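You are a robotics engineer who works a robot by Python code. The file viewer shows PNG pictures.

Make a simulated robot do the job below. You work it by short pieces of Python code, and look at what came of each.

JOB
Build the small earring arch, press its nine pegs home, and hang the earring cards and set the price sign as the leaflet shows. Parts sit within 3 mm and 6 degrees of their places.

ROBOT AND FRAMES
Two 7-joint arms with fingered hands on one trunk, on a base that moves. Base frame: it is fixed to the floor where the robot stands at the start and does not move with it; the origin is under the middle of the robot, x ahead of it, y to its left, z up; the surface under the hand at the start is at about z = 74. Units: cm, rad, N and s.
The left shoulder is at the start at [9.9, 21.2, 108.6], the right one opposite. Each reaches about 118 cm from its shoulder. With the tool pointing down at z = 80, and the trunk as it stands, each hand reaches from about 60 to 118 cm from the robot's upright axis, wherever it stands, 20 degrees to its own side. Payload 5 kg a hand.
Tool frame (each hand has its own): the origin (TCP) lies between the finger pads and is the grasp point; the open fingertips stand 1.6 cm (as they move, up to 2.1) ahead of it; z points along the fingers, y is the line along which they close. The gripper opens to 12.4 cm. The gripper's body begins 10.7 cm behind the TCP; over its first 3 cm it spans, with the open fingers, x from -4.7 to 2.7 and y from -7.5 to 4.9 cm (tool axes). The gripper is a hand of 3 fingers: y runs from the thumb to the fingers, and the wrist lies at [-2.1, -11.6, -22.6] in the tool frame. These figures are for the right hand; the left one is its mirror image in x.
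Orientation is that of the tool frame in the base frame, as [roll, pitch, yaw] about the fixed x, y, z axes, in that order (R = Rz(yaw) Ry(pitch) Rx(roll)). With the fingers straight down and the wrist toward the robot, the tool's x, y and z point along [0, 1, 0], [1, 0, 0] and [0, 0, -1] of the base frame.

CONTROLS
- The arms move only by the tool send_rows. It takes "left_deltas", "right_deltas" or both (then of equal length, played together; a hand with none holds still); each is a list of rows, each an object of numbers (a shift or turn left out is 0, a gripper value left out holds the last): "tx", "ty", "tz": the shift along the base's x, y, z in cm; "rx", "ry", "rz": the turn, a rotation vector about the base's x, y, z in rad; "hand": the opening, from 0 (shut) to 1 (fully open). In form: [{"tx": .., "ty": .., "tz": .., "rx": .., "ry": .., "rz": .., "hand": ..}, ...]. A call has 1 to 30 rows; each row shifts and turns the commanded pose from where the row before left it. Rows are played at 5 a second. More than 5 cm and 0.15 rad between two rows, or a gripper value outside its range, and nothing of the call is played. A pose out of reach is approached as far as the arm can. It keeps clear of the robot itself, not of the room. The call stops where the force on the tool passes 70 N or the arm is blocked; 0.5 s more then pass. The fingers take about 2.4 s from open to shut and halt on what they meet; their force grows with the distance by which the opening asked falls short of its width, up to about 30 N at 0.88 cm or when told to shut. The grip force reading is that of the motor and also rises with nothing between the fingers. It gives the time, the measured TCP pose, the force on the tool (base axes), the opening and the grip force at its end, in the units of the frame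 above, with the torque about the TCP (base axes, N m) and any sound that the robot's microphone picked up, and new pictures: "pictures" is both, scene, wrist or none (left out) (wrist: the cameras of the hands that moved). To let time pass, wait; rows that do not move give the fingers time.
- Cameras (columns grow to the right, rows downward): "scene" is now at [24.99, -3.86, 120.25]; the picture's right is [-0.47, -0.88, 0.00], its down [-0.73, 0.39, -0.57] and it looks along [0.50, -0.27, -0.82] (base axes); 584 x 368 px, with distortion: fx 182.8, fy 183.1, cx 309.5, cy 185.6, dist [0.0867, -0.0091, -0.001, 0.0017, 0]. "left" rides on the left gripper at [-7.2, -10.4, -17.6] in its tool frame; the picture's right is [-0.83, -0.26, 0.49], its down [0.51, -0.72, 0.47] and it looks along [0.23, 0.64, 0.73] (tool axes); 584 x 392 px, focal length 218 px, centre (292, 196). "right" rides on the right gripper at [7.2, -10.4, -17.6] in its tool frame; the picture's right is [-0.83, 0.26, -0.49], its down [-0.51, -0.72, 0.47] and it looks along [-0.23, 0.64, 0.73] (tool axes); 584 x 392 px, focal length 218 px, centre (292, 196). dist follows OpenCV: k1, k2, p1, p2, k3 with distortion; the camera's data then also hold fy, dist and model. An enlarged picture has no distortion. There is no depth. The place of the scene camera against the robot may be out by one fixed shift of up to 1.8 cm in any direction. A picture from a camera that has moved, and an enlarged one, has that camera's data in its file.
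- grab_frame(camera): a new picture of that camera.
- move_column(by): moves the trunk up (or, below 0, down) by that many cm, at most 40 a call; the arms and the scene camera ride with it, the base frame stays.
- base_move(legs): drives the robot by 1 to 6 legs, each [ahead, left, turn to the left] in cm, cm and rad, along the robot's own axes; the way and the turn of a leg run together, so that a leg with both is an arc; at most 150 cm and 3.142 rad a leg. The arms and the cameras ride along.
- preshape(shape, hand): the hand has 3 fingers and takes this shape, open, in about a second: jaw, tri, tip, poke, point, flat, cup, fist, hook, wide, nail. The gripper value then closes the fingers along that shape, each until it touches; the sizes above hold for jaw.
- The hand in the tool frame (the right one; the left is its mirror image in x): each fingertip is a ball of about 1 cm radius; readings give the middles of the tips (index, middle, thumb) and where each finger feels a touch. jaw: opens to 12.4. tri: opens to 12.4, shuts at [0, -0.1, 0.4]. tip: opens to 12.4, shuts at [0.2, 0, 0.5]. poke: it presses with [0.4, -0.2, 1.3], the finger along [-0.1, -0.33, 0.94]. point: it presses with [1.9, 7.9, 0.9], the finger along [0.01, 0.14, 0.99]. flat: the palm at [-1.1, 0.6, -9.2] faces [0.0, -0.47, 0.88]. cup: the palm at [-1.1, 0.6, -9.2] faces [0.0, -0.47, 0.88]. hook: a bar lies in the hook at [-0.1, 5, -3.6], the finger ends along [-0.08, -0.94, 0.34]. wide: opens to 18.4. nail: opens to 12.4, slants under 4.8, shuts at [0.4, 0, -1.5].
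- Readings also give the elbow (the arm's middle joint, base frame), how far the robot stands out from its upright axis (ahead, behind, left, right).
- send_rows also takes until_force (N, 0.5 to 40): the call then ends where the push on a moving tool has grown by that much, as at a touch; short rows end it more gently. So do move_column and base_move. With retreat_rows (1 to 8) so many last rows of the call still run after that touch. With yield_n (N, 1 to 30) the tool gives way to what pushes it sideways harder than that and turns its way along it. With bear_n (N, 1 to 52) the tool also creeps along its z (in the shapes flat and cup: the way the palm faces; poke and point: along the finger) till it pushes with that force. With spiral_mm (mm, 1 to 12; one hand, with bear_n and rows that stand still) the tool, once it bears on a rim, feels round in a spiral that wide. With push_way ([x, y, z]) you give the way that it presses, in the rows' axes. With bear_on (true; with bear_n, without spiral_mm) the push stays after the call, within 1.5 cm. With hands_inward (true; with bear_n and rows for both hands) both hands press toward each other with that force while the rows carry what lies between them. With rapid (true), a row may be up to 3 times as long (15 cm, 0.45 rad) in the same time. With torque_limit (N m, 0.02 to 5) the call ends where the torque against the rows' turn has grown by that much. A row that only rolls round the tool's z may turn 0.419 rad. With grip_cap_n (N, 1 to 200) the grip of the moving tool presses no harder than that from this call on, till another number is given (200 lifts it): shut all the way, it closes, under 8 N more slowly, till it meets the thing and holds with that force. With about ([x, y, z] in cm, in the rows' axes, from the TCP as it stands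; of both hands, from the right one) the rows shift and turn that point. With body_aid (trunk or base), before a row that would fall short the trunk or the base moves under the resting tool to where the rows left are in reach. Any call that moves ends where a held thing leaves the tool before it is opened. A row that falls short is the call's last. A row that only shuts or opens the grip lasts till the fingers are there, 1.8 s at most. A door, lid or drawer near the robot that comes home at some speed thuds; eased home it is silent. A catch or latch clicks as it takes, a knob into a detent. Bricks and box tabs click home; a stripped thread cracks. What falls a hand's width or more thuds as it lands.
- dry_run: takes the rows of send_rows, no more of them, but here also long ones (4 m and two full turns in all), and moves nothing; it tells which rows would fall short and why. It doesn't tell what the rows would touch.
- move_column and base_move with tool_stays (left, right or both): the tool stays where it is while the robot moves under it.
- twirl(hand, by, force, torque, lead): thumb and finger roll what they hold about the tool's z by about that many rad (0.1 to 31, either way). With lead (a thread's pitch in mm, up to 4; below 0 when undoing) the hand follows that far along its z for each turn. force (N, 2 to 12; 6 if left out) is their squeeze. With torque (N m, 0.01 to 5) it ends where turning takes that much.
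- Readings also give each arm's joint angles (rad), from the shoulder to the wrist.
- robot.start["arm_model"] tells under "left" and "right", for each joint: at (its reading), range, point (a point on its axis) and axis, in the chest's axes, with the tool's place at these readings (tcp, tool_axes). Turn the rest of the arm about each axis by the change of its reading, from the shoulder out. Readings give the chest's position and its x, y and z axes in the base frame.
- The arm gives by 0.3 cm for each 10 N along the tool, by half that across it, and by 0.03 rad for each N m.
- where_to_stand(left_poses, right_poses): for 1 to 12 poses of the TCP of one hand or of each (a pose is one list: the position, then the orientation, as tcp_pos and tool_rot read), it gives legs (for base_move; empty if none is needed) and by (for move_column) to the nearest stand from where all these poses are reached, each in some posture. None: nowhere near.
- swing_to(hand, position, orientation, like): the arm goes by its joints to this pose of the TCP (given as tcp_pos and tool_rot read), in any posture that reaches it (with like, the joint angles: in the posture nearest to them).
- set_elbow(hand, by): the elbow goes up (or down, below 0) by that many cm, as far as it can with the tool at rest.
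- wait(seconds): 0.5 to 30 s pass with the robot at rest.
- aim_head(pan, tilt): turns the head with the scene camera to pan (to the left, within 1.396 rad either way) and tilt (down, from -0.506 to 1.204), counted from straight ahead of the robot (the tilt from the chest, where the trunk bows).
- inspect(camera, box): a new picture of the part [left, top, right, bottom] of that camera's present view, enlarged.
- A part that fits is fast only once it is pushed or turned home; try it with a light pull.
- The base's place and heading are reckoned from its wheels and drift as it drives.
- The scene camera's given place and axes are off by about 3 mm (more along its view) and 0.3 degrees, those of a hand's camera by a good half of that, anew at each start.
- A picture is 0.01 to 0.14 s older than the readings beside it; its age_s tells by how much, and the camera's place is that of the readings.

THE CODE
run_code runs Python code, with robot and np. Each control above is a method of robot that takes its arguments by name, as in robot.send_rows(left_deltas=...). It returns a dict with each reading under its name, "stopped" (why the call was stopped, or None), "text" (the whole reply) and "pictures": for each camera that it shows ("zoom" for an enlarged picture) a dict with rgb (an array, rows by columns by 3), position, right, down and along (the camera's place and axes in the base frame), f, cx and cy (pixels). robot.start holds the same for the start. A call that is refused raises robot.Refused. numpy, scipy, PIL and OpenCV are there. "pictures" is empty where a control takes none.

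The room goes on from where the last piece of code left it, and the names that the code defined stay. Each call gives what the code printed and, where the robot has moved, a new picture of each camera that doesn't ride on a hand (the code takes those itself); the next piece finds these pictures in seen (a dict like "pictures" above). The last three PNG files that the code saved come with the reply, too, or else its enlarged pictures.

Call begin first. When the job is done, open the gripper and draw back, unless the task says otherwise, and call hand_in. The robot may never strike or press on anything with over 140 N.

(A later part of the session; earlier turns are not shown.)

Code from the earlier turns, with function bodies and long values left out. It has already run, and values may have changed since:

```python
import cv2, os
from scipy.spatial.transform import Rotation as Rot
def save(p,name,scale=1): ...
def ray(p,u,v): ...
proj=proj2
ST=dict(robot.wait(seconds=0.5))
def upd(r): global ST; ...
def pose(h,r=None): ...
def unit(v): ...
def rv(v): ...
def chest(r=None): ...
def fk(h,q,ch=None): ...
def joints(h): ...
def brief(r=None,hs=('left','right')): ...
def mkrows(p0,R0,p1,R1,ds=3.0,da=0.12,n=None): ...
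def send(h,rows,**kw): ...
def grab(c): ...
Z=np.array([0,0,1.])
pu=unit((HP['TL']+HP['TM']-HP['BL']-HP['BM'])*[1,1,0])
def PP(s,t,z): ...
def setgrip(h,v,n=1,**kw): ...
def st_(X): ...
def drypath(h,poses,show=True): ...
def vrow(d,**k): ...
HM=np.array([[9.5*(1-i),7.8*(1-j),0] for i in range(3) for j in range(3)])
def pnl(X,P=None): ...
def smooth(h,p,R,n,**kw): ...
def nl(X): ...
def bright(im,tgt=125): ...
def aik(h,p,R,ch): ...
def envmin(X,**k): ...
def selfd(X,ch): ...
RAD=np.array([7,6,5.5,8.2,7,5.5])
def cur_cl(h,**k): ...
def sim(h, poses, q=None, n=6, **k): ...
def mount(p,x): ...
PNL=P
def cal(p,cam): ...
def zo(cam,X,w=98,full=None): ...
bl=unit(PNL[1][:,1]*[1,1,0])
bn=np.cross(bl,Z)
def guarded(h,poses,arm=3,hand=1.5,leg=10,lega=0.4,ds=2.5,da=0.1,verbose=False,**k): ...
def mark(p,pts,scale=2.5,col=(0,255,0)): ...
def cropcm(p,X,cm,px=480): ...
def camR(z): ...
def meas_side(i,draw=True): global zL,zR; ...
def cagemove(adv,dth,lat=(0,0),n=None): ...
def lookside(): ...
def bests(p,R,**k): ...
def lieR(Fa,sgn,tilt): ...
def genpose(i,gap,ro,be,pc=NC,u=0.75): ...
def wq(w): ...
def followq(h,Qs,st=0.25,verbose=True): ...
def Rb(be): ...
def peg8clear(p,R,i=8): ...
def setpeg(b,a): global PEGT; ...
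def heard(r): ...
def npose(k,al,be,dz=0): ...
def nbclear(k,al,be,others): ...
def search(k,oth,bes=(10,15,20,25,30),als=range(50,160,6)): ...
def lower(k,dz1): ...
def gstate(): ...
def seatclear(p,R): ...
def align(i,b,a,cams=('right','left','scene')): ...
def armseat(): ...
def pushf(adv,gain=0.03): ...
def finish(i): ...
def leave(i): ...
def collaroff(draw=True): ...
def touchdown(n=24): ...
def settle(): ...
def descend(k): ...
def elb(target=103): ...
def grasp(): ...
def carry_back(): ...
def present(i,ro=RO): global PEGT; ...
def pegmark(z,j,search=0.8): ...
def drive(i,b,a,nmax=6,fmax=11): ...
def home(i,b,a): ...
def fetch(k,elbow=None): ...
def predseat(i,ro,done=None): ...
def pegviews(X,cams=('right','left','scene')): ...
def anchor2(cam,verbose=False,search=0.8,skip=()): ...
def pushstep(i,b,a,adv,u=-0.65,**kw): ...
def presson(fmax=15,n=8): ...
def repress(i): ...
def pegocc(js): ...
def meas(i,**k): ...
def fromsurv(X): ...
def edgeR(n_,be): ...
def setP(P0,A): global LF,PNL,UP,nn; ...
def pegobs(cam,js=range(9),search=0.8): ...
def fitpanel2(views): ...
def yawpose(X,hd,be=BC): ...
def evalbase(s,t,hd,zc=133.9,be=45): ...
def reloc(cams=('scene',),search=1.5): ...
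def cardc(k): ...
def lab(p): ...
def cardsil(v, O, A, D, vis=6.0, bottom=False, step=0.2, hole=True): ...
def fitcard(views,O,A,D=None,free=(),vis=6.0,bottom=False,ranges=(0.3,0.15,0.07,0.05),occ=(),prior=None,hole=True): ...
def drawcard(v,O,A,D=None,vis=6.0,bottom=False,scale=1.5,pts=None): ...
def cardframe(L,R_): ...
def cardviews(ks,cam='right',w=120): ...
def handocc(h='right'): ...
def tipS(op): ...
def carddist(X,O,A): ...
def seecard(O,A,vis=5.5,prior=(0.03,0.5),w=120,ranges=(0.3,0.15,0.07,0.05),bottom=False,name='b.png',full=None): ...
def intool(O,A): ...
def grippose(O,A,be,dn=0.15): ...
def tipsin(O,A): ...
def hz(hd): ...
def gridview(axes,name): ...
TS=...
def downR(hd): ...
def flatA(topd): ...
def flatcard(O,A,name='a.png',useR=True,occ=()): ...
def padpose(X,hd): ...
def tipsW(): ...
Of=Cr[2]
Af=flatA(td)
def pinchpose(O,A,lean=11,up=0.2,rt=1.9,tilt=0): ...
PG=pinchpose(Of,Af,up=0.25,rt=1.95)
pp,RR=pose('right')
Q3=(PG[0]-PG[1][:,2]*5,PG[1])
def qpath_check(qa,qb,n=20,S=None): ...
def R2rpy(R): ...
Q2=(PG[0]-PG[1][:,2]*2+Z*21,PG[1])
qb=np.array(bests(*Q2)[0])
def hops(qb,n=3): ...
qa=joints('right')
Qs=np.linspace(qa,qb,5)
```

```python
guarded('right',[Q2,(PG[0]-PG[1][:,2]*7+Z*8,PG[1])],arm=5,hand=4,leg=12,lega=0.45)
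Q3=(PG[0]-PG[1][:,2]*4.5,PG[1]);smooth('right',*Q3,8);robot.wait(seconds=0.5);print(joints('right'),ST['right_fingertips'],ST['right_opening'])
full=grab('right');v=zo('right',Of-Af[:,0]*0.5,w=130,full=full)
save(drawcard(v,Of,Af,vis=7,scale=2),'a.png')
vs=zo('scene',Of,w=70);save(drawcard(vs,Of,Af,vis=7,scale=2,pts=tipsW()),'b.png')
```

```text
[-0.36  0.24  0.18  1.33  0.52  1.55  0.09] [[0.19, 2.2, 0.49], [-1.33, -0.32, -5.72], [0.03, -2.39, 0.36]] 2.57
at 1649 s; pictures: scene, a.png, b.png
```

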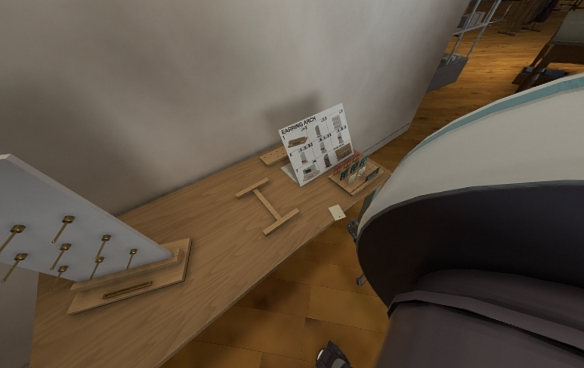

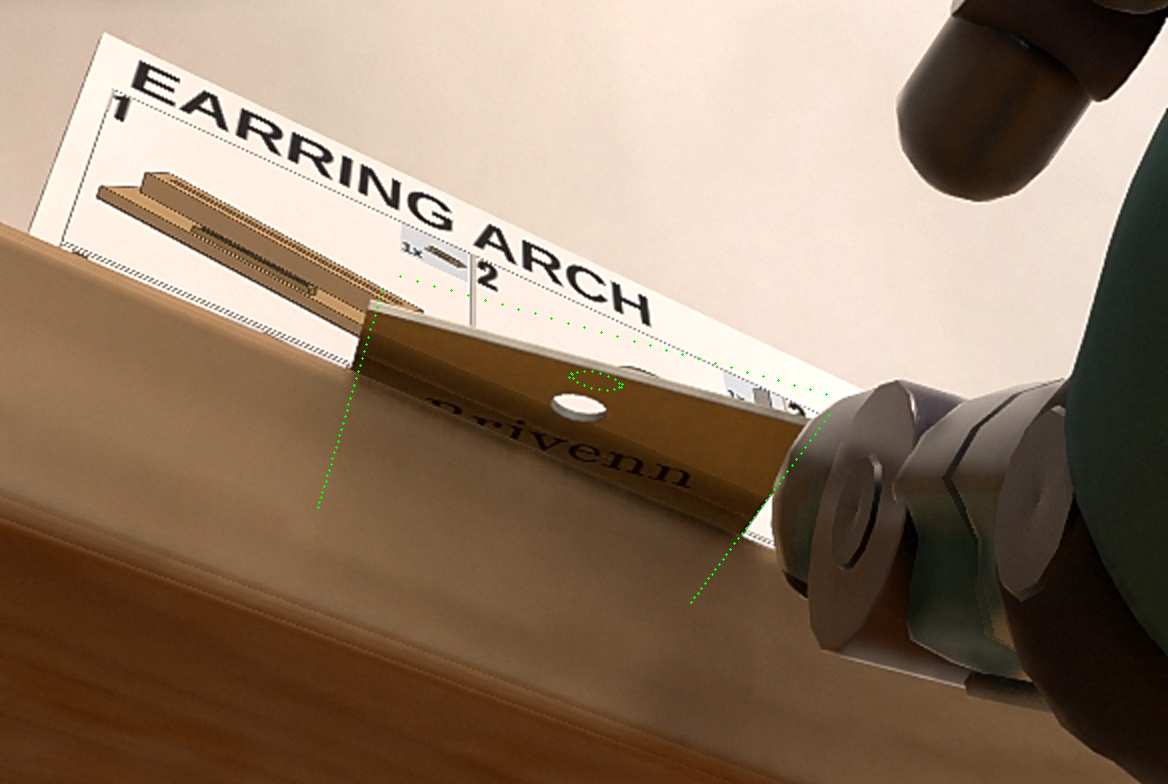

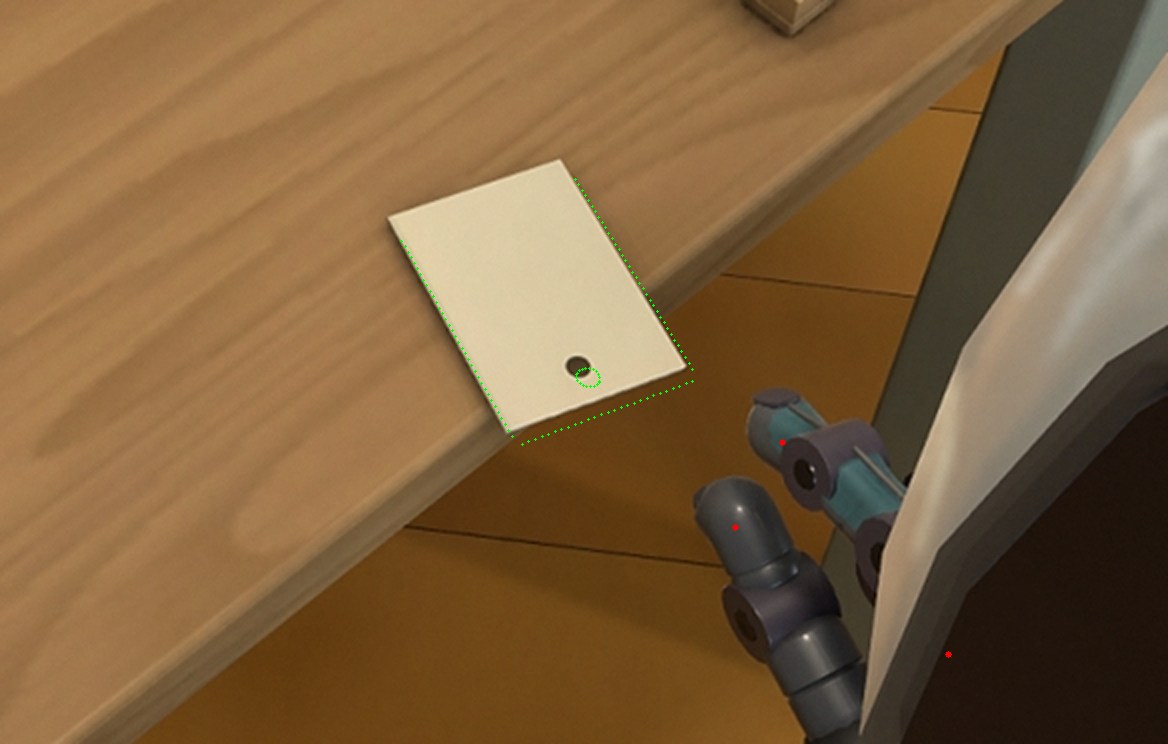

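```python
o,d_=ray(v,579/2,407/2)
for s_ in (-28.9,-28.7,-28.5):
    X=o+d_*((PP(s_,0,0)-o)@pu)/(d_@pu);print(st_(X))
X=o+d_*((PP(-28.75,0,0)-o)@pu)/(d_@pu);Of=X
PG=pinchpose(Of,Af,up=0.25,rt=1.95)
smooth('right',PG[0]-PG[1][:,2]*1.2,PG[1],6)
p0,_=pose('right');r=send('right',mkrows(p0,PG[1],PG[0],PG[1],ds=0.25)+[{},{}],until_force=2.0);gstate()
full=grab('right');v=zo('right',Of-Af[:,0]*0.5,w=130,full=full)
save(drawcard(v,Of,Af,vis=7,scale=2),'a.png')
vs=zo('scene',Of,w=70);save(drawcard(vs,Of,Af,vis=7,scale=2,pts=tipsW()),'b.png')
print(tipsin(Of,Af))
```

```text
[-28.9  -21.77  74.15]
[-28.7  -21.85  74.25]
[-28.5  -21.94  74.35]
  op 2.57 gf 0.0 None [0.19, 2.2, 0.49] [0.03, -2.39, 0.36] [-0.05, -0.34, 0.16] z 74.05
[[ 0.43 -2.18 -2.07]
 [ 0.19 -1.74  2.5 ]]
at 1653 s; pictures: scene, a.png, b.png
```

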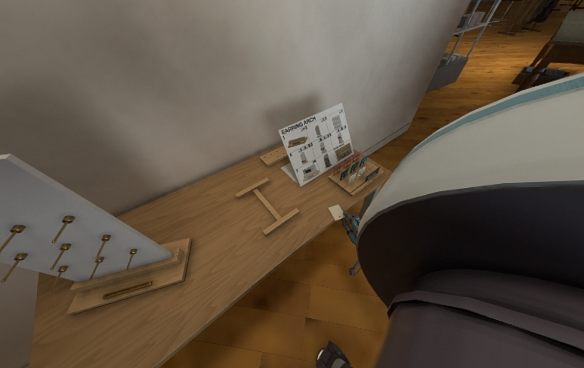

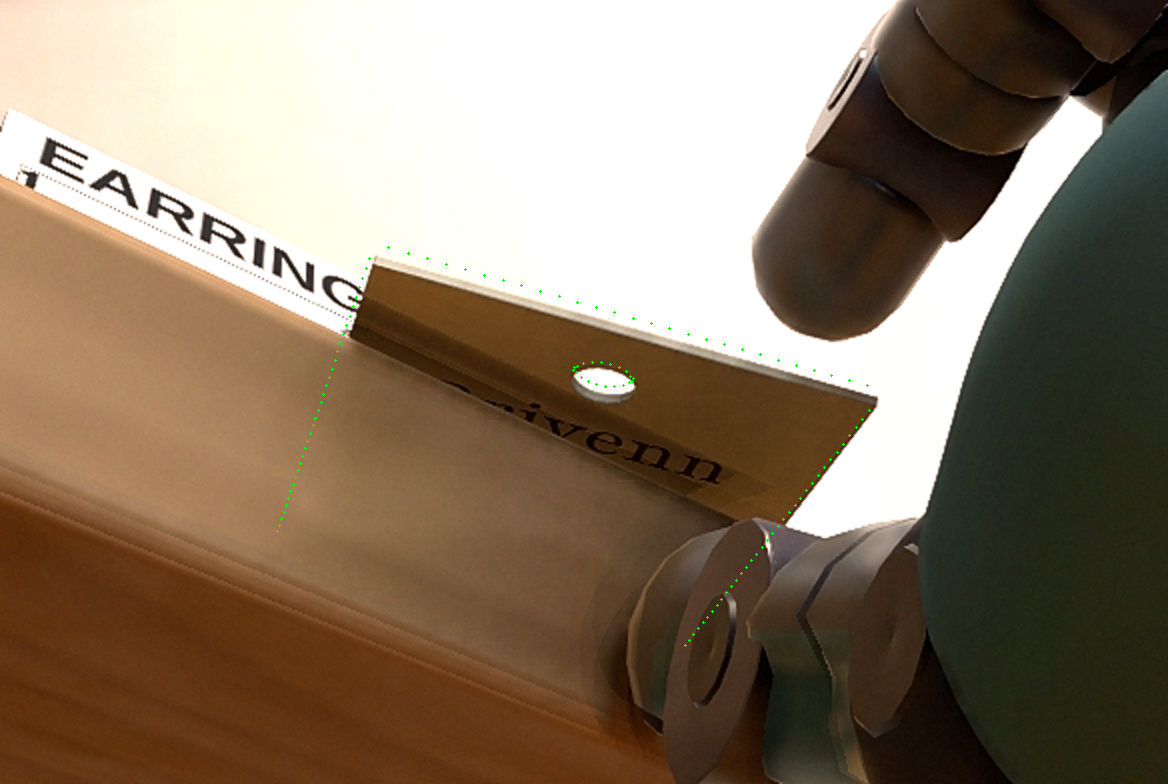

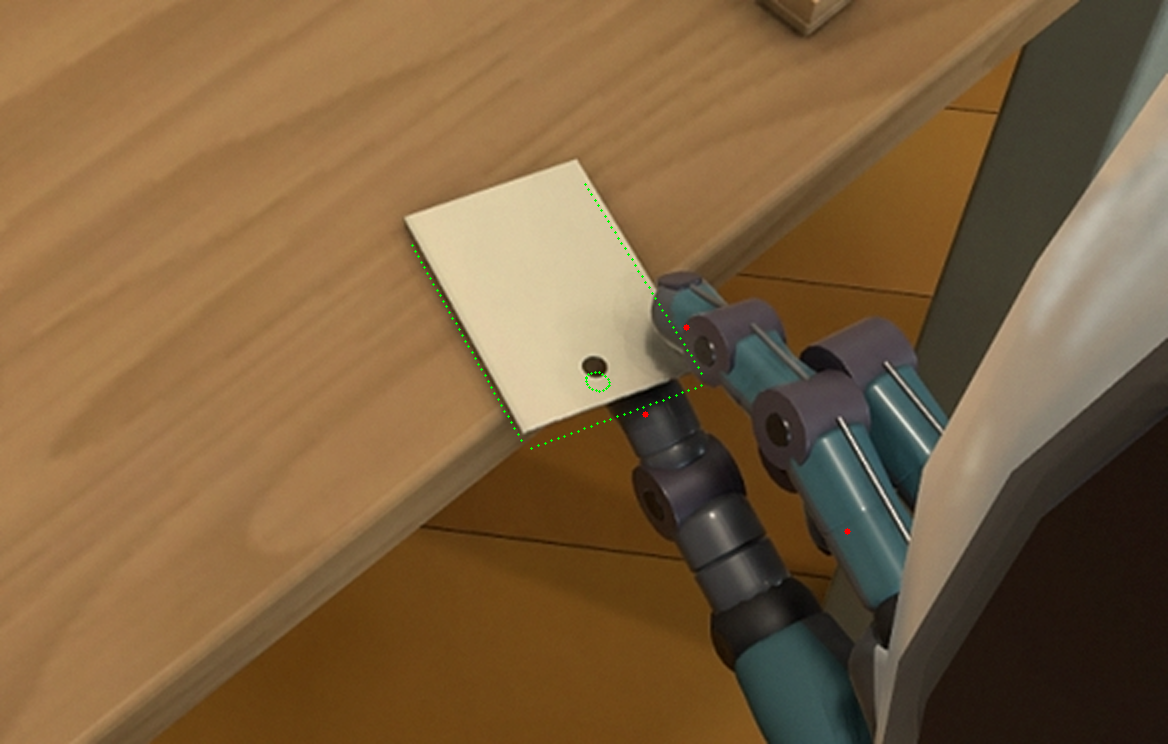

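```python
r=send('right',[vrow(PG[1][:,2]*0.08,hand=0.06),{},{}],grip_cap_n=12);gstate()
full=grab('right');v=zo('right',Of-Af[:,0]*0.5,w=100,full=full)
a=drawcard(v,Of,Af,vis=7,scale=1.3)
vs=zo('scene',Of,w=60);b=drawcard(vs,Of,Af,vis=7,scale=1.3,pts=tipsW())
save(np.vstack([a,b]),'a.png');print(tipsin(Of,Af))
```

```text
op 0.75 gf 0.0 None [0.31, 1.37, 0.5] [-0.02, -1.39, 0.4] [-0.05, 0.36, -0.31] z 74.05
[[ 0.25 -1.94 -1.27]
 [ 0.09 -1.91  1.51]]
at 1654 s; pictures: scene, a.png
```

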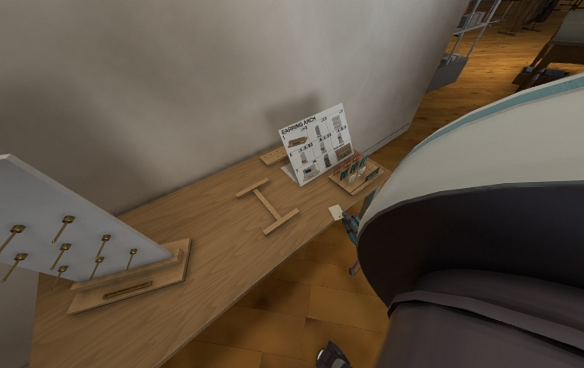

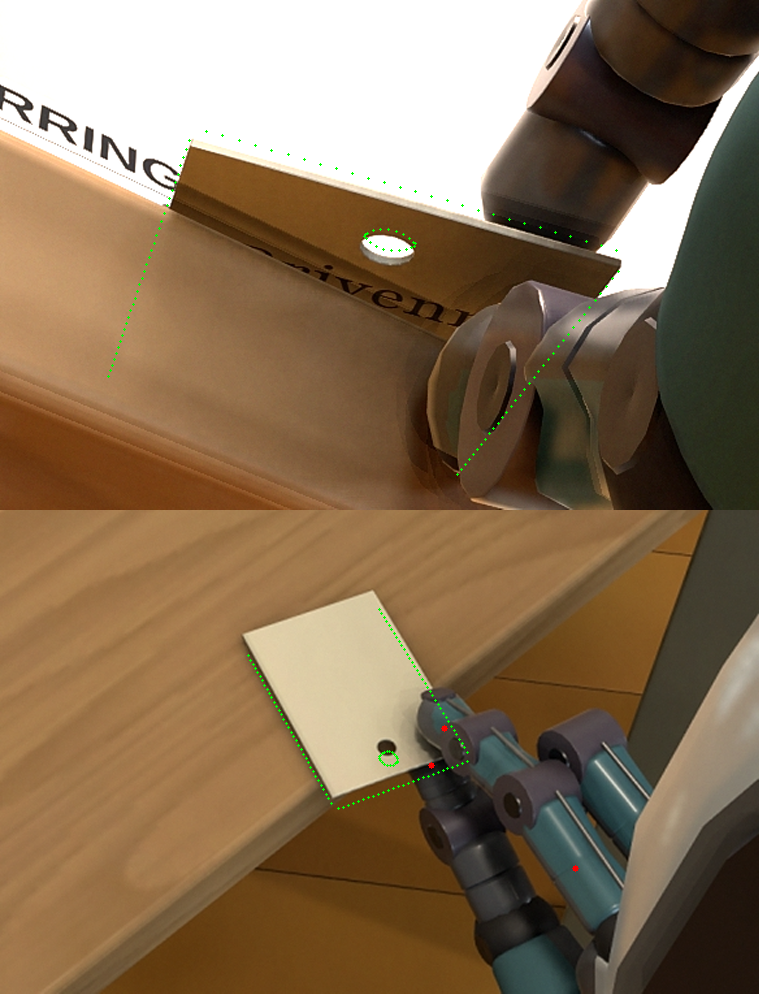

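```python
r=send('right',[{'hand':0.0},{},{},{}],grip_cap_n=12);gstate()
r=send('right',[dict(tz=0.5)]*6+[{},{}]);gstate()
pp,RR=pose('right');o0=RR.T@(Of+Z*3-pp);a0=RR.T@Af
smooth('right',pp+pu*4+Z*1.5,RR,6);r=upd(robot.wait(seconds=3));gstate()
pp,RR=pose('right');O,A=pp+RR@o0,RR@a0
full=grab('right');v=zo('right',O-A[:,0]*1.5,w=120,full=full)
a=drawcard(v,O,A,vis=7,scale=1.3,bottom=True)
vs=zo('scene',O,w=60);b=drawcard(vs,O,A,vis=7,scale=1.3,pts=tipsW(),bottom=True)
save(np.vstack([a,b]),'a.png');print(tipsin(O,A))
```

```text
op 0.17 gf 12.3 [[0.12, 0.17, 0.43], None, [0.11, 0.1, 0.33]] [0.43, 0.84, 0.41] [0.02, -0.83, 0.34] [0.03, -0.05, 0.0] z 74.06
  op 0.17 gf 12.3 [[0.21, 0.19, 0.42], None, [0.21, 0.01, 0.38]] [0.43, 0.84, 0.41] [0.02, -0.83, 0.34] [-0.06, 0.14, 0.02] z 77.12
  op 0.16 gf 11.8 [[0.3, 0.28, 0.39], None, [0.22, 0.07, 0.45]] [0.43, 0.84, 0.41] [0.06, -0.67, 0.29] [0.01, -0.16, -0.06] z 78.59
[[ 0.39 -1.61 -0.82]
 [ 0.32 -1.79  0.73]]
at 1662 s; pictures: scene, a.png
```

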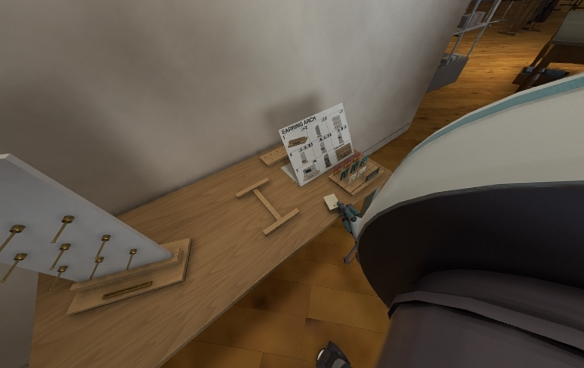

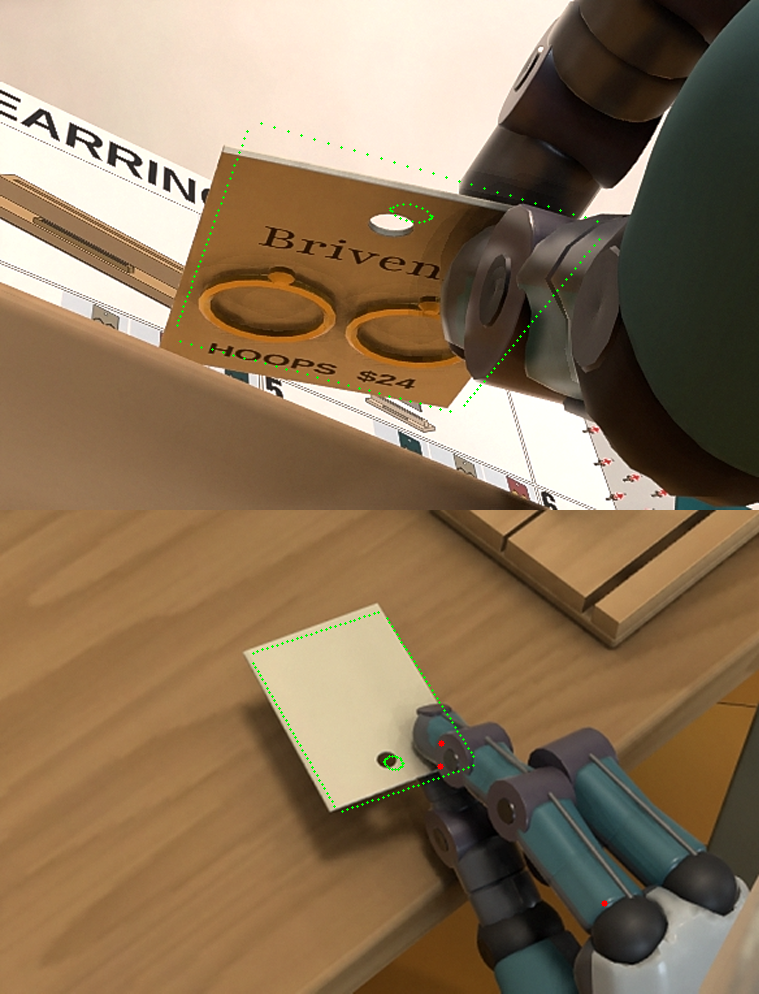

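```python
def cardinhand(o,a,name='a.png',ranges=(0.5,0.25,0.12,0.06,0.05),w=110,prior=(0.02,0.1)):
    pp,RR=pose('right');O,A=pp+RR@o,RR@a
    full=grab('right');v=zo('right',O-A[:,0]*2.2,w=w,full=full)
    occ=[(pp+RR@x[:3],x[3]+0.15) for x in TS[14:20]]
    O,A,D,e,ni=fitcard([v],O,A,vis=7.3,bottom=True,occ=occ,prior=prior,ranges=ranges)
    if name: save(drawcard(v,O,A,vis=7.3,bottom=True,scale=1.6),name)
    return RR.T@(O-pp),RR.T@A,e,ni,v
o1,a1=o0+[0.2,-0.1,0.1],rv([0,0,-0.12])@a0
for i in range(3):
    o1,a1,e,ni,v=cardinhand(o1,a1);print(o1,a1[:,0].round(3),a1[:,2].round(3),round(e,4),ni,ST['right_fingertips'][0],ST['right_fingertips'][2])
    if i<2: upd(robot.wait(seconds=10))
print(a0[:,0],a0[:,2])
```

```text
[ 1.98 -0.5   1.26] [ 0.21  0.04 -0.98] [-0.19 -0.98 -0.08] 0.0036 96 [0.43, 0.84, 0.41] [0.06, -0.67, 0.29]
[ 2.03 -0.47  1.27] [ 0.21  0.04 -0.98] [-0.18 -0.98 -0.08] 0.003 100 [0.43, 0.84, 0.41] [0.06, -0.78, 0.33]
[ 1.99 -0.49  1.28] [ 0.21  0.04 -0.98] [-0.19 -0.98 -0.08] 0.003 98 [0.43, 0.84, 0.41] [0.03, -0.69, 0.28]
[ 0.2   0.07 -0.98] [-0.12 -0.99 -0.1 ]
at 1682 s; pictures: scene, a.png
```

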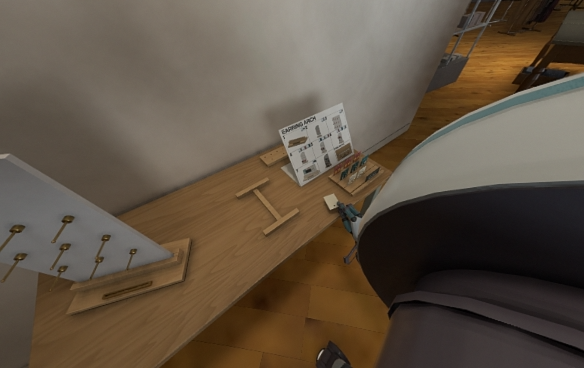

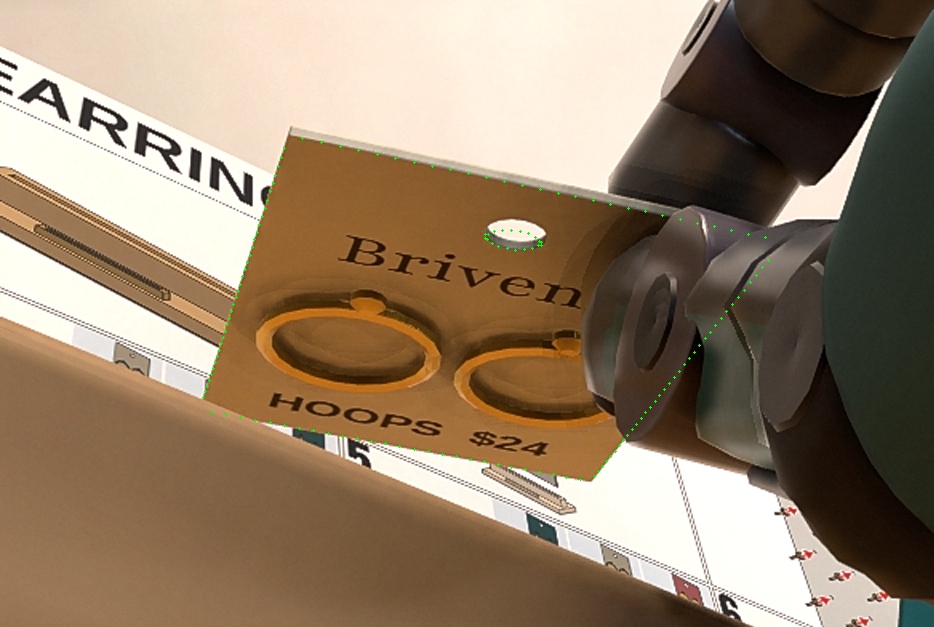

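```python
CH=(o1+[0,0.05,-0.05],a1)
def toolfor(O,A,ch_=None):
    o,a=ch_ or CH;R=A@a.T;return O-R@o,R
ch=chest();AP=PNL[1]
for i in range(9):
    O=pnl(HM[i]+[0,0,6.0]);p,R=toolfor(O,AP);print(i,bests(p,R,pegs=False))
def upA(hd): f_=hz(hd);return np.column_stack([Z,np.cross(Z,f_),-f_])
pp,RR=pose('right')
U1=(pp+Z*16,RR);U2=toolfor(PP(-17,-17,92),upA(-10))
print(sim('right',[U1,U2]),bests(*U2));print(drypath('right',[U1,U2]))
U3=toolfor(pnl(HM[8]+[0,-6,16]),AP);U4=toolfor(pnl(HM[8]+[0,0,9]),AP)
print(sim('right',[U1,U2,U3,U4]));print(drypath('right',[U1,U2,U3,U4]))
```

```text
0 ([2.07, -0.06, -1.88, 1.44, 1.18, -1.64, 2.41], 0.34, 8.5, 2.1)
1 ([2.22, 0.03, -2.02, 1.69, 1.29, -1.54, 2.56], 0.43, 11.0, 2.0)
2 ([2.29, 0.14, -2.07, 1.91, -1.85, 1.52, -0.48], 0.48, 13.4, 2.0)
3 ([1.87, -0.05, -1.85, 1.4, 0.99, -1.65, 2.42], 0.35, 4.6, 1.9)
4 ([2.05, 0.02, -2.04, 1.66, -2.01, 1.55, -0.53], 0.43, 5.7, 1.9)
5 ([2.1, 0.13, -2.1, 1.88, -2.02, 1.55, -0.42], 0.46, 9.1, 1.8)
6 ([1.66, -0.06, -1.8, 1.32, 0.77, -1.65, 2.38], 0.35, 4.8, 1.7)
7 ([1.88, 0.01, -2.07, 1.58, -2.14, 1.53, -0.51], 0.41, 5.0, 1.7)
8 ([1.93, 0.12, -2.13, 1.8, -2.17, 1.55, -0.39], 0.44, 8.0, 1.6)
{'arm': 13.7, 'hand': 3.0, 'mg': 0.09, 'err': 0.0, 'q': array([ 0.19,  0.07,  0.78,  2.36,  0.37, -1.64,  0.09])} ([-0.92, 1.17, 0.75, 2.36, 0.47, -0.93, 1.45], 0.16, 29.0, 17.4)
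every row is in reach
True
{'arm': 12.7, 'hand': -0.6, 'mg': 0.03, 'err': 1.1, 'q': array([ 0.45, -0.37, -0.53,  1.82, -0.89, -1.69,  1.14])}
every row is in reach
True
at 1682 s; pictures: scene
```

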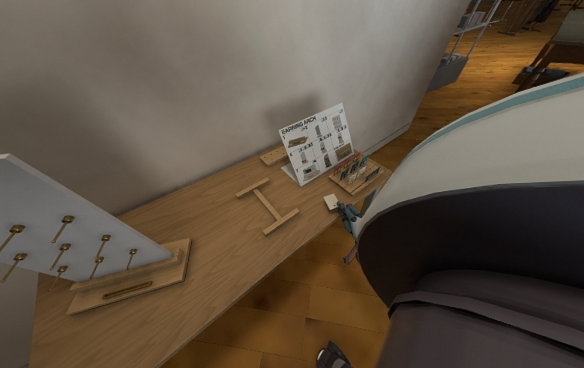

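```python
CL=np.array([-7.2,-10.4,-17.6]);CLR=np.column_stack([unit([-0.83,-0.26,0.49]),unit([0.51,-0.72,0.47]),unit([0.23,0.64,0.73])]);u_,_,vt_=np.linalg.svd(CLR);CLR=u_@vt_
TL=TS*[-1,1,1,1]
def bestl(p,R):
    o=aik('left',p,R,ch)
    if o is None: return None
    Q,mg,X=o;cl=np.minimum((envmin(X)-RAD).min(1),(selfd(X[:,1:],ch)-RAD[1:]).min(1)+2);s=np.minimum(mg/0.4,cl/5);j=s.argmax()
    return np.round(Q[j],2).tolist(),round(float(mg[j]),2),round(float(cl[j]),1)
T0=pnl([0,0,6]);out=[]
for az in (25,32,40):
  for el in (-5,5,15):
    for dist in (34,40):
      dv=(bl*np.cos(np.radians(az))-bn*np.sin(np.radians(az)))*np.cos(np.radians(el))+Z*np.sin(np.radians(el));C_=T0+dv*dist
      for uv in [(430,250),(440,170),(380,290),(420,110)]:
        dc=unit([(uv[0]-292)/218,(uv[1]-196)/218,1]);dt=CLR@dc
        ax=np.cross(dt,-dv);R0=rv(unit(ax)*np.arctan2(np.linalg.norm(ax),dt@-dv))
        for ro in range(0,360,15):
            R=rv(-dv*np.radians(ro))@R0;p=C_-R@CL
            W=TL[:,:3]@R.T+p;hc=(envmin(W)-TL[:,3]).min()
            Wb=np.array([nl(x) for x in W]);lmin=(Wb[:,1]-TL[:,3]).min()
            if hc<6 or lmin<17: continue
            b=bestl(p,R)
            if b and b[1]>0.3 and b[2]>5: out.append((b[1],az,el,dist,uv,ro,round(hc,1),round(lmin,1),b,p,R))
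out.sort(key=lambda x:-x[0]);print(len(out),joints('left'))
for o in out[:25]: print(o[:9],nl(o[9]).round(0))
```

```text
217 [ 1.79  0.66 -1.05  1.51  1.35 -1.43  0.18]
(1.07, 40, 15, 34, (420, 110), 330, np.float64(6.9), np.float64(18.2), ([1.52, 1.01, -1.44, 1.18, -0.19, 0.93, 0.97], 1.07, 25.0)) [ -7.  22. 106.]
(1.06, 40, 15, 34, (420, 110), 315, np.float64(8.0), np.float64(20.0), ([1.51, 0.97, -1.44, 1.11, -0.3, 0.94, 1.26], 1.06, 25.2)) [ -8.  23. 102.]
(1.01, 40, 15, 34, (420, 110), 300, np.float64(8.9), np.float64(20.9), ([1.45, 0.94, -1.35, 1.05, -0.47, 0.99, 1.57], 1.01, 25.5)) [-9. 23. 99.]
(0.97, 40, 15, 34, (420, 110), 285, np.float64(9.2), np.float64(20.9), ([1.43, 0.92, -1.35, 1.0, -0.57, 1.04, 1.83], 0.97, 26.0)) [-11.  23.  96.]
(0.96, 40, 15, 34, (440, 170), 315, np.float64(7.3), np.float64(19.7), ([1.55, 0.93, -1.58, 1.0, -0.05, 1.05, 1.44], 0.96, 26.1)) [ -8.  22. 102.]
(0.96, 40, 15, 40, (420, 110), 315, np.float64(13.6), np.float64(24.5), ([1.61, 0.99, -1.57, 1.0, -0.19, 1.05, 1.2], 0.96, 31.1)) [-11.  28. 104.]
(0.96, 40, 15, 40, (420, 110), 330, np.float64(12.5), np.float64(22.6), ([1.63, 1.03, -1.58, 1.08, -0.08, 1.04, 0.92], 0.96, 30.9)) [-11.  27. 108.]
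(0.95, 40, 5, 34, (420, 110), 345, np.float64(8.2), np.float64(19.7), ([1.42, 0.97, -1.4, 1.06, 0.03, 1.06, 0.81], 0.95, 26.9)) [ -7.  23. 104.]
(0.95, 40, 15, 34, (440, 170), 285, np.float64(7.9), np.float64(19.2), ([1.41, 0.92, -1.4, 0.98, -0.37, 1.03, 2.05], 0.95, 27.2)) [-11.  21.  96.]
(0.95, 40, 15, 40, (420, 110), 345, np.float64(11.3), np.float64(20.6), ([1.64, 1.08, -1.59, 1.16, 0.01, 1.06, 0.64], 0.95, 31.0)) [-11.  26. 111.]
(0.94, 40, 5, 34, (420, 110), 330, np.float64(8.8), np.float64(20.8), ([1.34, 0.91, -1.25, 0.98, -0.2, 1.06, 1.15], 0.94, 27.0)) [ -8.  23. 100.]
(0.94, 40, 15, 34, (440, 170), 300, np.float64(7.7), np.float64(19.8), ([1.36, 0.91, -1.26, 0.98, -0.38, 1.06, 1.83], 0.94, 26.7)) [-9. 21. 99.]
(0.94, 40, 15, 34, (420, 110), 270, np.float64(9.6), np.float64(19.7), ([1.52, 0.92, -1.57, 0.98, -0.49, 1.06, 2.01], 0.94, 26.5)) [-14.  21.  93.]
(0.93, 40, 5, 34, (420, 110), 0, np.float64(7.3), np.float64(17.9), ([1.32, 1.0, -1.22, 1.14, -0.0, 1.08, 0.6], 0.93, 27.1)) [ -8.  22. 107.]
(0.92, 40, 15, 34, (440, 170), 330, np.float64(6.5), np.float64(18.9), ([1.53, 0.95, -1.51, 1.04, -0.03, 1.08, 1.21], 0.92, 25.7)) [ -7.  21. 105.]
(0.91, 40, 15, 40, (420, 110), 0, np.float64(10.6), np.float64(18.4), ([1.58, 1.12, -1.48, 1.24, 0.03, 1.1, 0.4], 0.91, 31.2)) [-12.  24. 115.]
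(0.9, 40, 15, 40, (420, 110), 300, np.float64(14.3), np.float64(25.4), ([1.5, 0.96, -1.41, 0.94, -0.41, 1.1, 1.52], 0.9, 31.3)) [-13.  28. 100.]
(0.87, 32, 15, 34, (420, 110), 315, np.float64(6.1), np.float64(18.6), ([1.68, 0.88, -1.7, 0.97, -0.01, 1.14, 0.83], 0.87, 23.7)) [ -4.  22. 107.]
(0.87, 40, 5, 34, (420, 110), 315, np.float64(8.8), np.float64(21.1), ([1.21, 0.83, -0.97, 0.91, -0.54, 1.13, 1.51], 0.87, 27.1)) [-9. 23. 96.]
(0.85, 32, 15, 34, (420, 110), 300, np.float64(7.4), np.float64(19.9), ([1.56, 0.83, -1.47, 0.88, -0.28, 1.16, 1.18], 0.85, 23.5)) [ -4.  23. 103.]
(0.85, 40, 15, 40, (430, 250), 300, np.float64(11.4), np.float64(21.9), ([1.36, 0.93, -1.35, 0.88, -0.11, 1.16, 2.13], 0.85, 30.2)) [-13.  24. 101.]
(0.85, 40, 15, 40, (420, 110), 285, np.float64(14.9), np.float64(25.3), ([1.48, 0.94, -1.4, 0.89, -0.51, 1.15, 1.77], 0.85, 31.4)) [-15.  27.  97.]
(0.83, 40, 15, 40, (440, 170), 285, np.float64(13.6), np.float64(23.7), ([1.38, 0.93, -1.29, 0.87, -0.43, 1.17, 2.06], 0.83, 32.5)) [-15.  25.  97.]
(0.83, 40, 15, 40, (440, 170), 300, np.float64(13.2), np.float64(24.2), ([1.42, 0.92, -1.31, 0.86, -0.33, 1.17, 1.8], 0.83, 31.9)) [-13.  26. 100.]
(0.83, 40, 15, 40, (440, 170), 315, np.float64(12.6), np.float64(24.1), ([1.59, 0.94, -1.63, 0.89, -0.02, 1.18, 1.44], 0.83, 31.5)) [-12.  26. 103.]
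at 1682 s; pictures: none, as the robot has not moved
```

```python
sel=[o for o in out if o[1]==40 and o[2]==15 and o[3]==34 and o[4]==(420,110) and o[5]==315][0];PL2,RL2=sel[9],sel[10];qL2=np.array(sel[8][0])
def qcheck(h,qa,qb,n=20):
    S=TS if h=='right' else TL;wa=99;wh=99;zs=[]
    for q in np.linspace(qa,qb,n):
        p,R,P,_=fk(h,q);S_,E,F,W=P[1],P[3],P[4],P[5]
        X=np.array([S_*0.4+E*0.6,E,F,F*0.55+W*0.45,F*0.25+W*0.75,W]);wa=min(wa,(envmin(X)-RAD).min());wh=min(wh,(envmin(S[:,:3]@R.T+p)-S[:,3]).min());zs.append(nl(p).round(0).tolist())
    return round(float(wa),1),round(float(wh),1),zs[::3]
pl,Rl=pose('left');print(nl(pl))
L1=(pl+bl*18+Z*3-bn*3,Rl);o=sim('left',[L1]);print(o,drypath('left',[L1]))
L2=(PL2+bl*6+Z*8-bn*3,RL2);qb=np.array(bestl(*L2)[0]);print(qb,qcheck('left',o['q'],qb))
print(sim('left',[L1,L2,(PL2,RL2)]),drypath('left',[L1,L2,(PL2,RL2)]))
```

```text
[  3.37   3.77 129.71]
every row is in reach
{'arm': 21.0, 'hand': 9.5, 'mg': 0.56, 'err': 0.0, 'q': array([ 1.86,  0.66, -1.01,  1.08,  1.43, -1.45, -0.24])} True
[ 1.72  0.99 -1.61  0.97 -0.21  1.09  1.28] (23.2, 10.2, [[0.0, 22.0, 133.0], [3.0, 34.0, 131.0], [4.0, 43.0, 133.0], [4.0, 46.0, 135.0], [4.0, 44.0, 133.0], [1.0, 38.0, 126.0], [-7.0, 32.0, 115.0]])
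every row is in reach
{'arm': 21.0, 'hand': 8.1, 'mg': 0.56, 'err': 0.0, 'q': array([ 1.09,  0.8 , -0.56,  1.11,  2.15, -1.15, -1.57])} True
at 1682 s; pictures: scene
```

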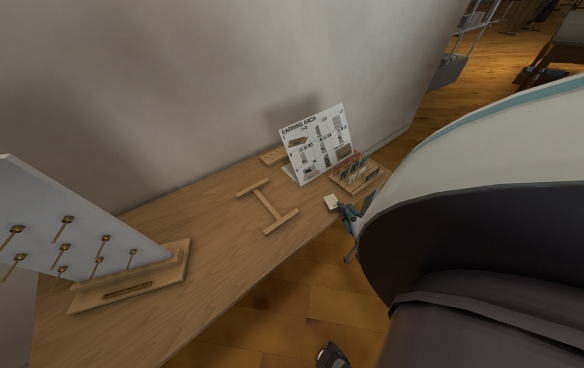

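```python
guarded('right',[U1],arm=4,hand=2,leg=10);gstate()
guarded('left',[L1,L2,(PL2,RL2)],arm=5,hand=5,leg=10,lega=0.4)
print(joints('left'),cur_cl('left'));robot.wait(seconds=0.5)
fl_=cal(grab('left'),'left');K0=np.array([pnl(HM[i]+[0,0,6.05]) for i in range(9)])
save(mark(fl_,K0,2),'a.png');v=zo('left',pnl([0,0,4]),w=240);save(mark(v,K0,2),'b.png')
```

```text
op 0.14 gf 11.9 [[0.26, 0.24, 0.44], None, [0.17, 0.13, 0.43]] [0.43, 0.84, 0.41] [0.03, -0.75, 0.31] None z 94.43
[ 1.09  0.79 -0.53  1.1   2.13 -1.17 -1.56] (25.1, 8.0)
at 1694 s; pictures: scene, a.png, b.png
```

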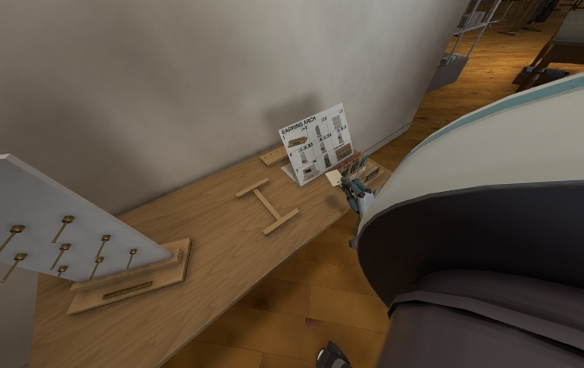

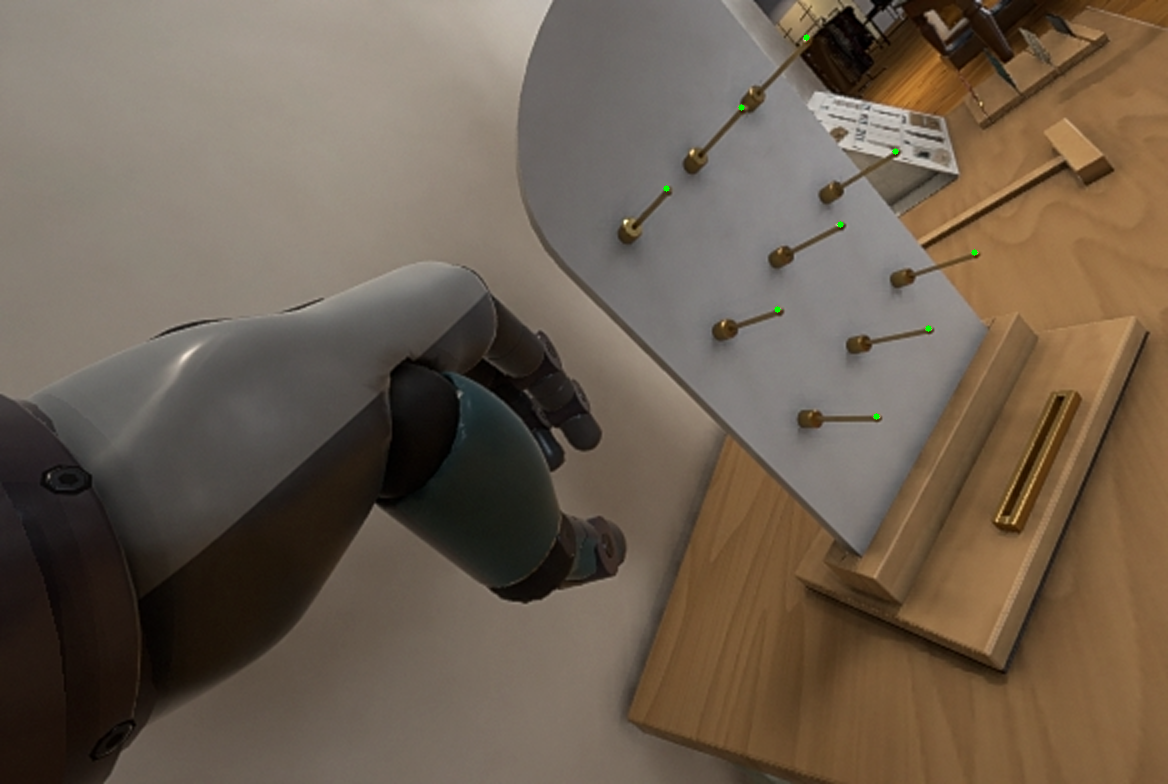

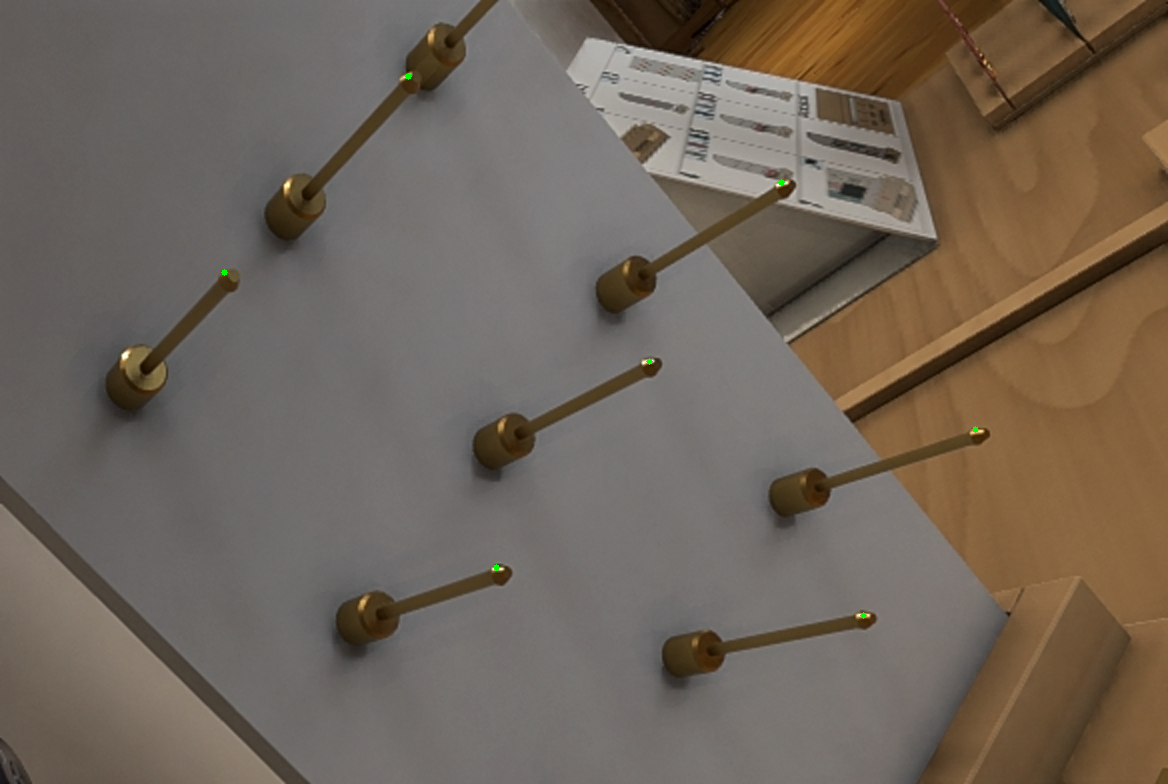

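```python
try:
    x,full=anchor2('left');print(x.round(3))
    tiles=[]
    for i in range(9):
        v=mount(zo('left',K0[i],full=full),x)
        cr=cropcm(v,pnl(HM[i]+[0,0,5.5]),2.4,px=330)
        ring=[pnl(HM[i]+[0.27*np.cos(a),0.27*np.sin(a),5.75]) for a in np.arange(12)*np.pi/6]+[K0[i],pnl(HM[i]+[0,0,4.8])]
        im=bright(cr['rgb'],120).copy()
        for u in proj(cr,ring): cv2.circle(im,(int(u[0]),int(u[1])),2,(0,255,0),-1)
        tiles.append(cv2.resize(im,(330,330)))
    save(np.vstack([np.hstack(tiles[j:j+3]) for j in (0,3,6)]),'a.png')
except Exception as e:
    import traceback;traceback.print_exc()
```

```text
[-0.12 -0.04  0.11  0.   -0.   -0.  ]
at 1694 s; pictures: a.png
```

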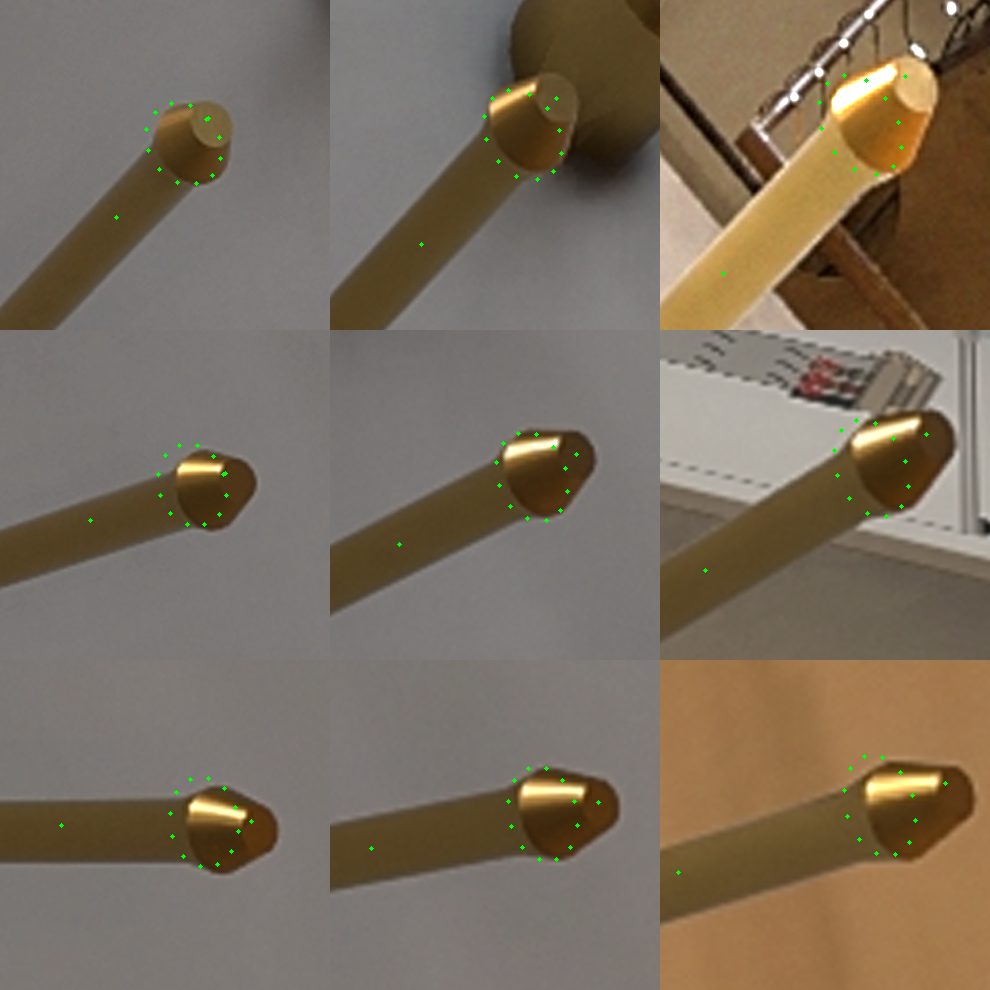

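```python
act=[(210,124),(556,96),(914,86),(238,481),(577,454),(936,438),(260,830),(601,802),(957,790)]
KL=[]
for i in range(9):
    v=mount(zo('left',K0[i],full=full),x);cr=cropcm(v,pnl(HM[i]+[0,0,5.5]),2.4,px=330);sc_=cr['rgb'].shape[0]/330
    o,d_=ray(cr,(act[i][0]-330*(i%3)+0.5)*sc_,(act[i][1]-330*(i//3)+0.5)*sc_);d_=unit(d_);X=o+d_*((K0[i]-o)@d_);KL.append(X);print(i,(PNL[1].T@(X-K0[i])).round(3),sc_)
KL=np.array(KL)
U2=toolfor(PP(-12,-5,94),upA(-15));print(sim('right',[U2]),bests(*U2))
guarded('right',[U2],arm=4,hand=2,leg=8,lega=0.3,verbose=True);gstate()
o1,a1,e,ni,v=cardinhand(*CH);print(o1,a1[:,0].round(3),a1[:,2].round(3),round(e,4),ni)
```

```text
0 [-0.04 -0.    0.  ] 1.0
1 [ 0.01 -0.01  0.01] 1.0
2 [-0.07 -0.    0.01] 1.0
3 [-0.09  0.    0.04] 1.0
4 [-0.01 -0.    0.01] 1.0
5 [-0.05 -0.    0.03] 1.0
6 [-0.06  0.02  0.04] 1.0
7 [-0.01 -0.    0.01] 1.0
8 [-0.05  0.01  0.03] 1.0
{'arm': 16.0, 'hand': 15.4, 'mg': 0.03, 'err': 0.3, 'q': array([ 0.45, -0.27,  0.63,  2.4 , -0.12, -1.67, -0.03])} ([1.76, 1.51, -1.98, 2.4, 0.41, -1.21, 1.99], 0.11, 33.1, 19.1)
   [-0.54  0.25  0.34  2.08  0.8   0.76 -0.22] (17.6, 16.2) pred 15.6
   [-0.52  0.16  0.39  2.26  1.17  0.36 -0.58] (21.2, 18.1) pred 18.7
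   [-0.56  0.44  0.28  2.39  2.19  0.61 -1.43] (24.6, 20.1) pred 22.3
   [-0.47  0.7   0.22  2.48  2.69  0.96 -1.66] (28.3, 20.9) pred 25.8
right hand would fall short: row 1 (row 1: joint 4, 5 at its end (1 is at the shoulder); short by 1.6 cm and 0.122 rad; another posture of the arm reaches the last pose; with body_aid the robot looks for a place from which the rows are in reach)
Traceback (most recent call last):
  File "code307", line 8, in <module>
    guarded('right',[U2],arm=4,hand=2,leg=8,lega=0.3,verbose=True);gstate()
    ~~~~~~~^^^^^^^^^^^^^^^^^^^^^^^^^^^^^^^^^^^^^^^^^^^^^^^^^^^^^^^
  File "code85", line 7, in guarded
    if not drypath(h,[tg],False): drypath(h,[tg]);raise RuntimeError('dry')
                                                  ^^^^^^^^^^^^^^^^^^^^^^^^^
RuntimeError: dry
at 1699 s; pictures: scene, 5145_zoom.png, 5146_zoom.png, 5147_zoom.png
```

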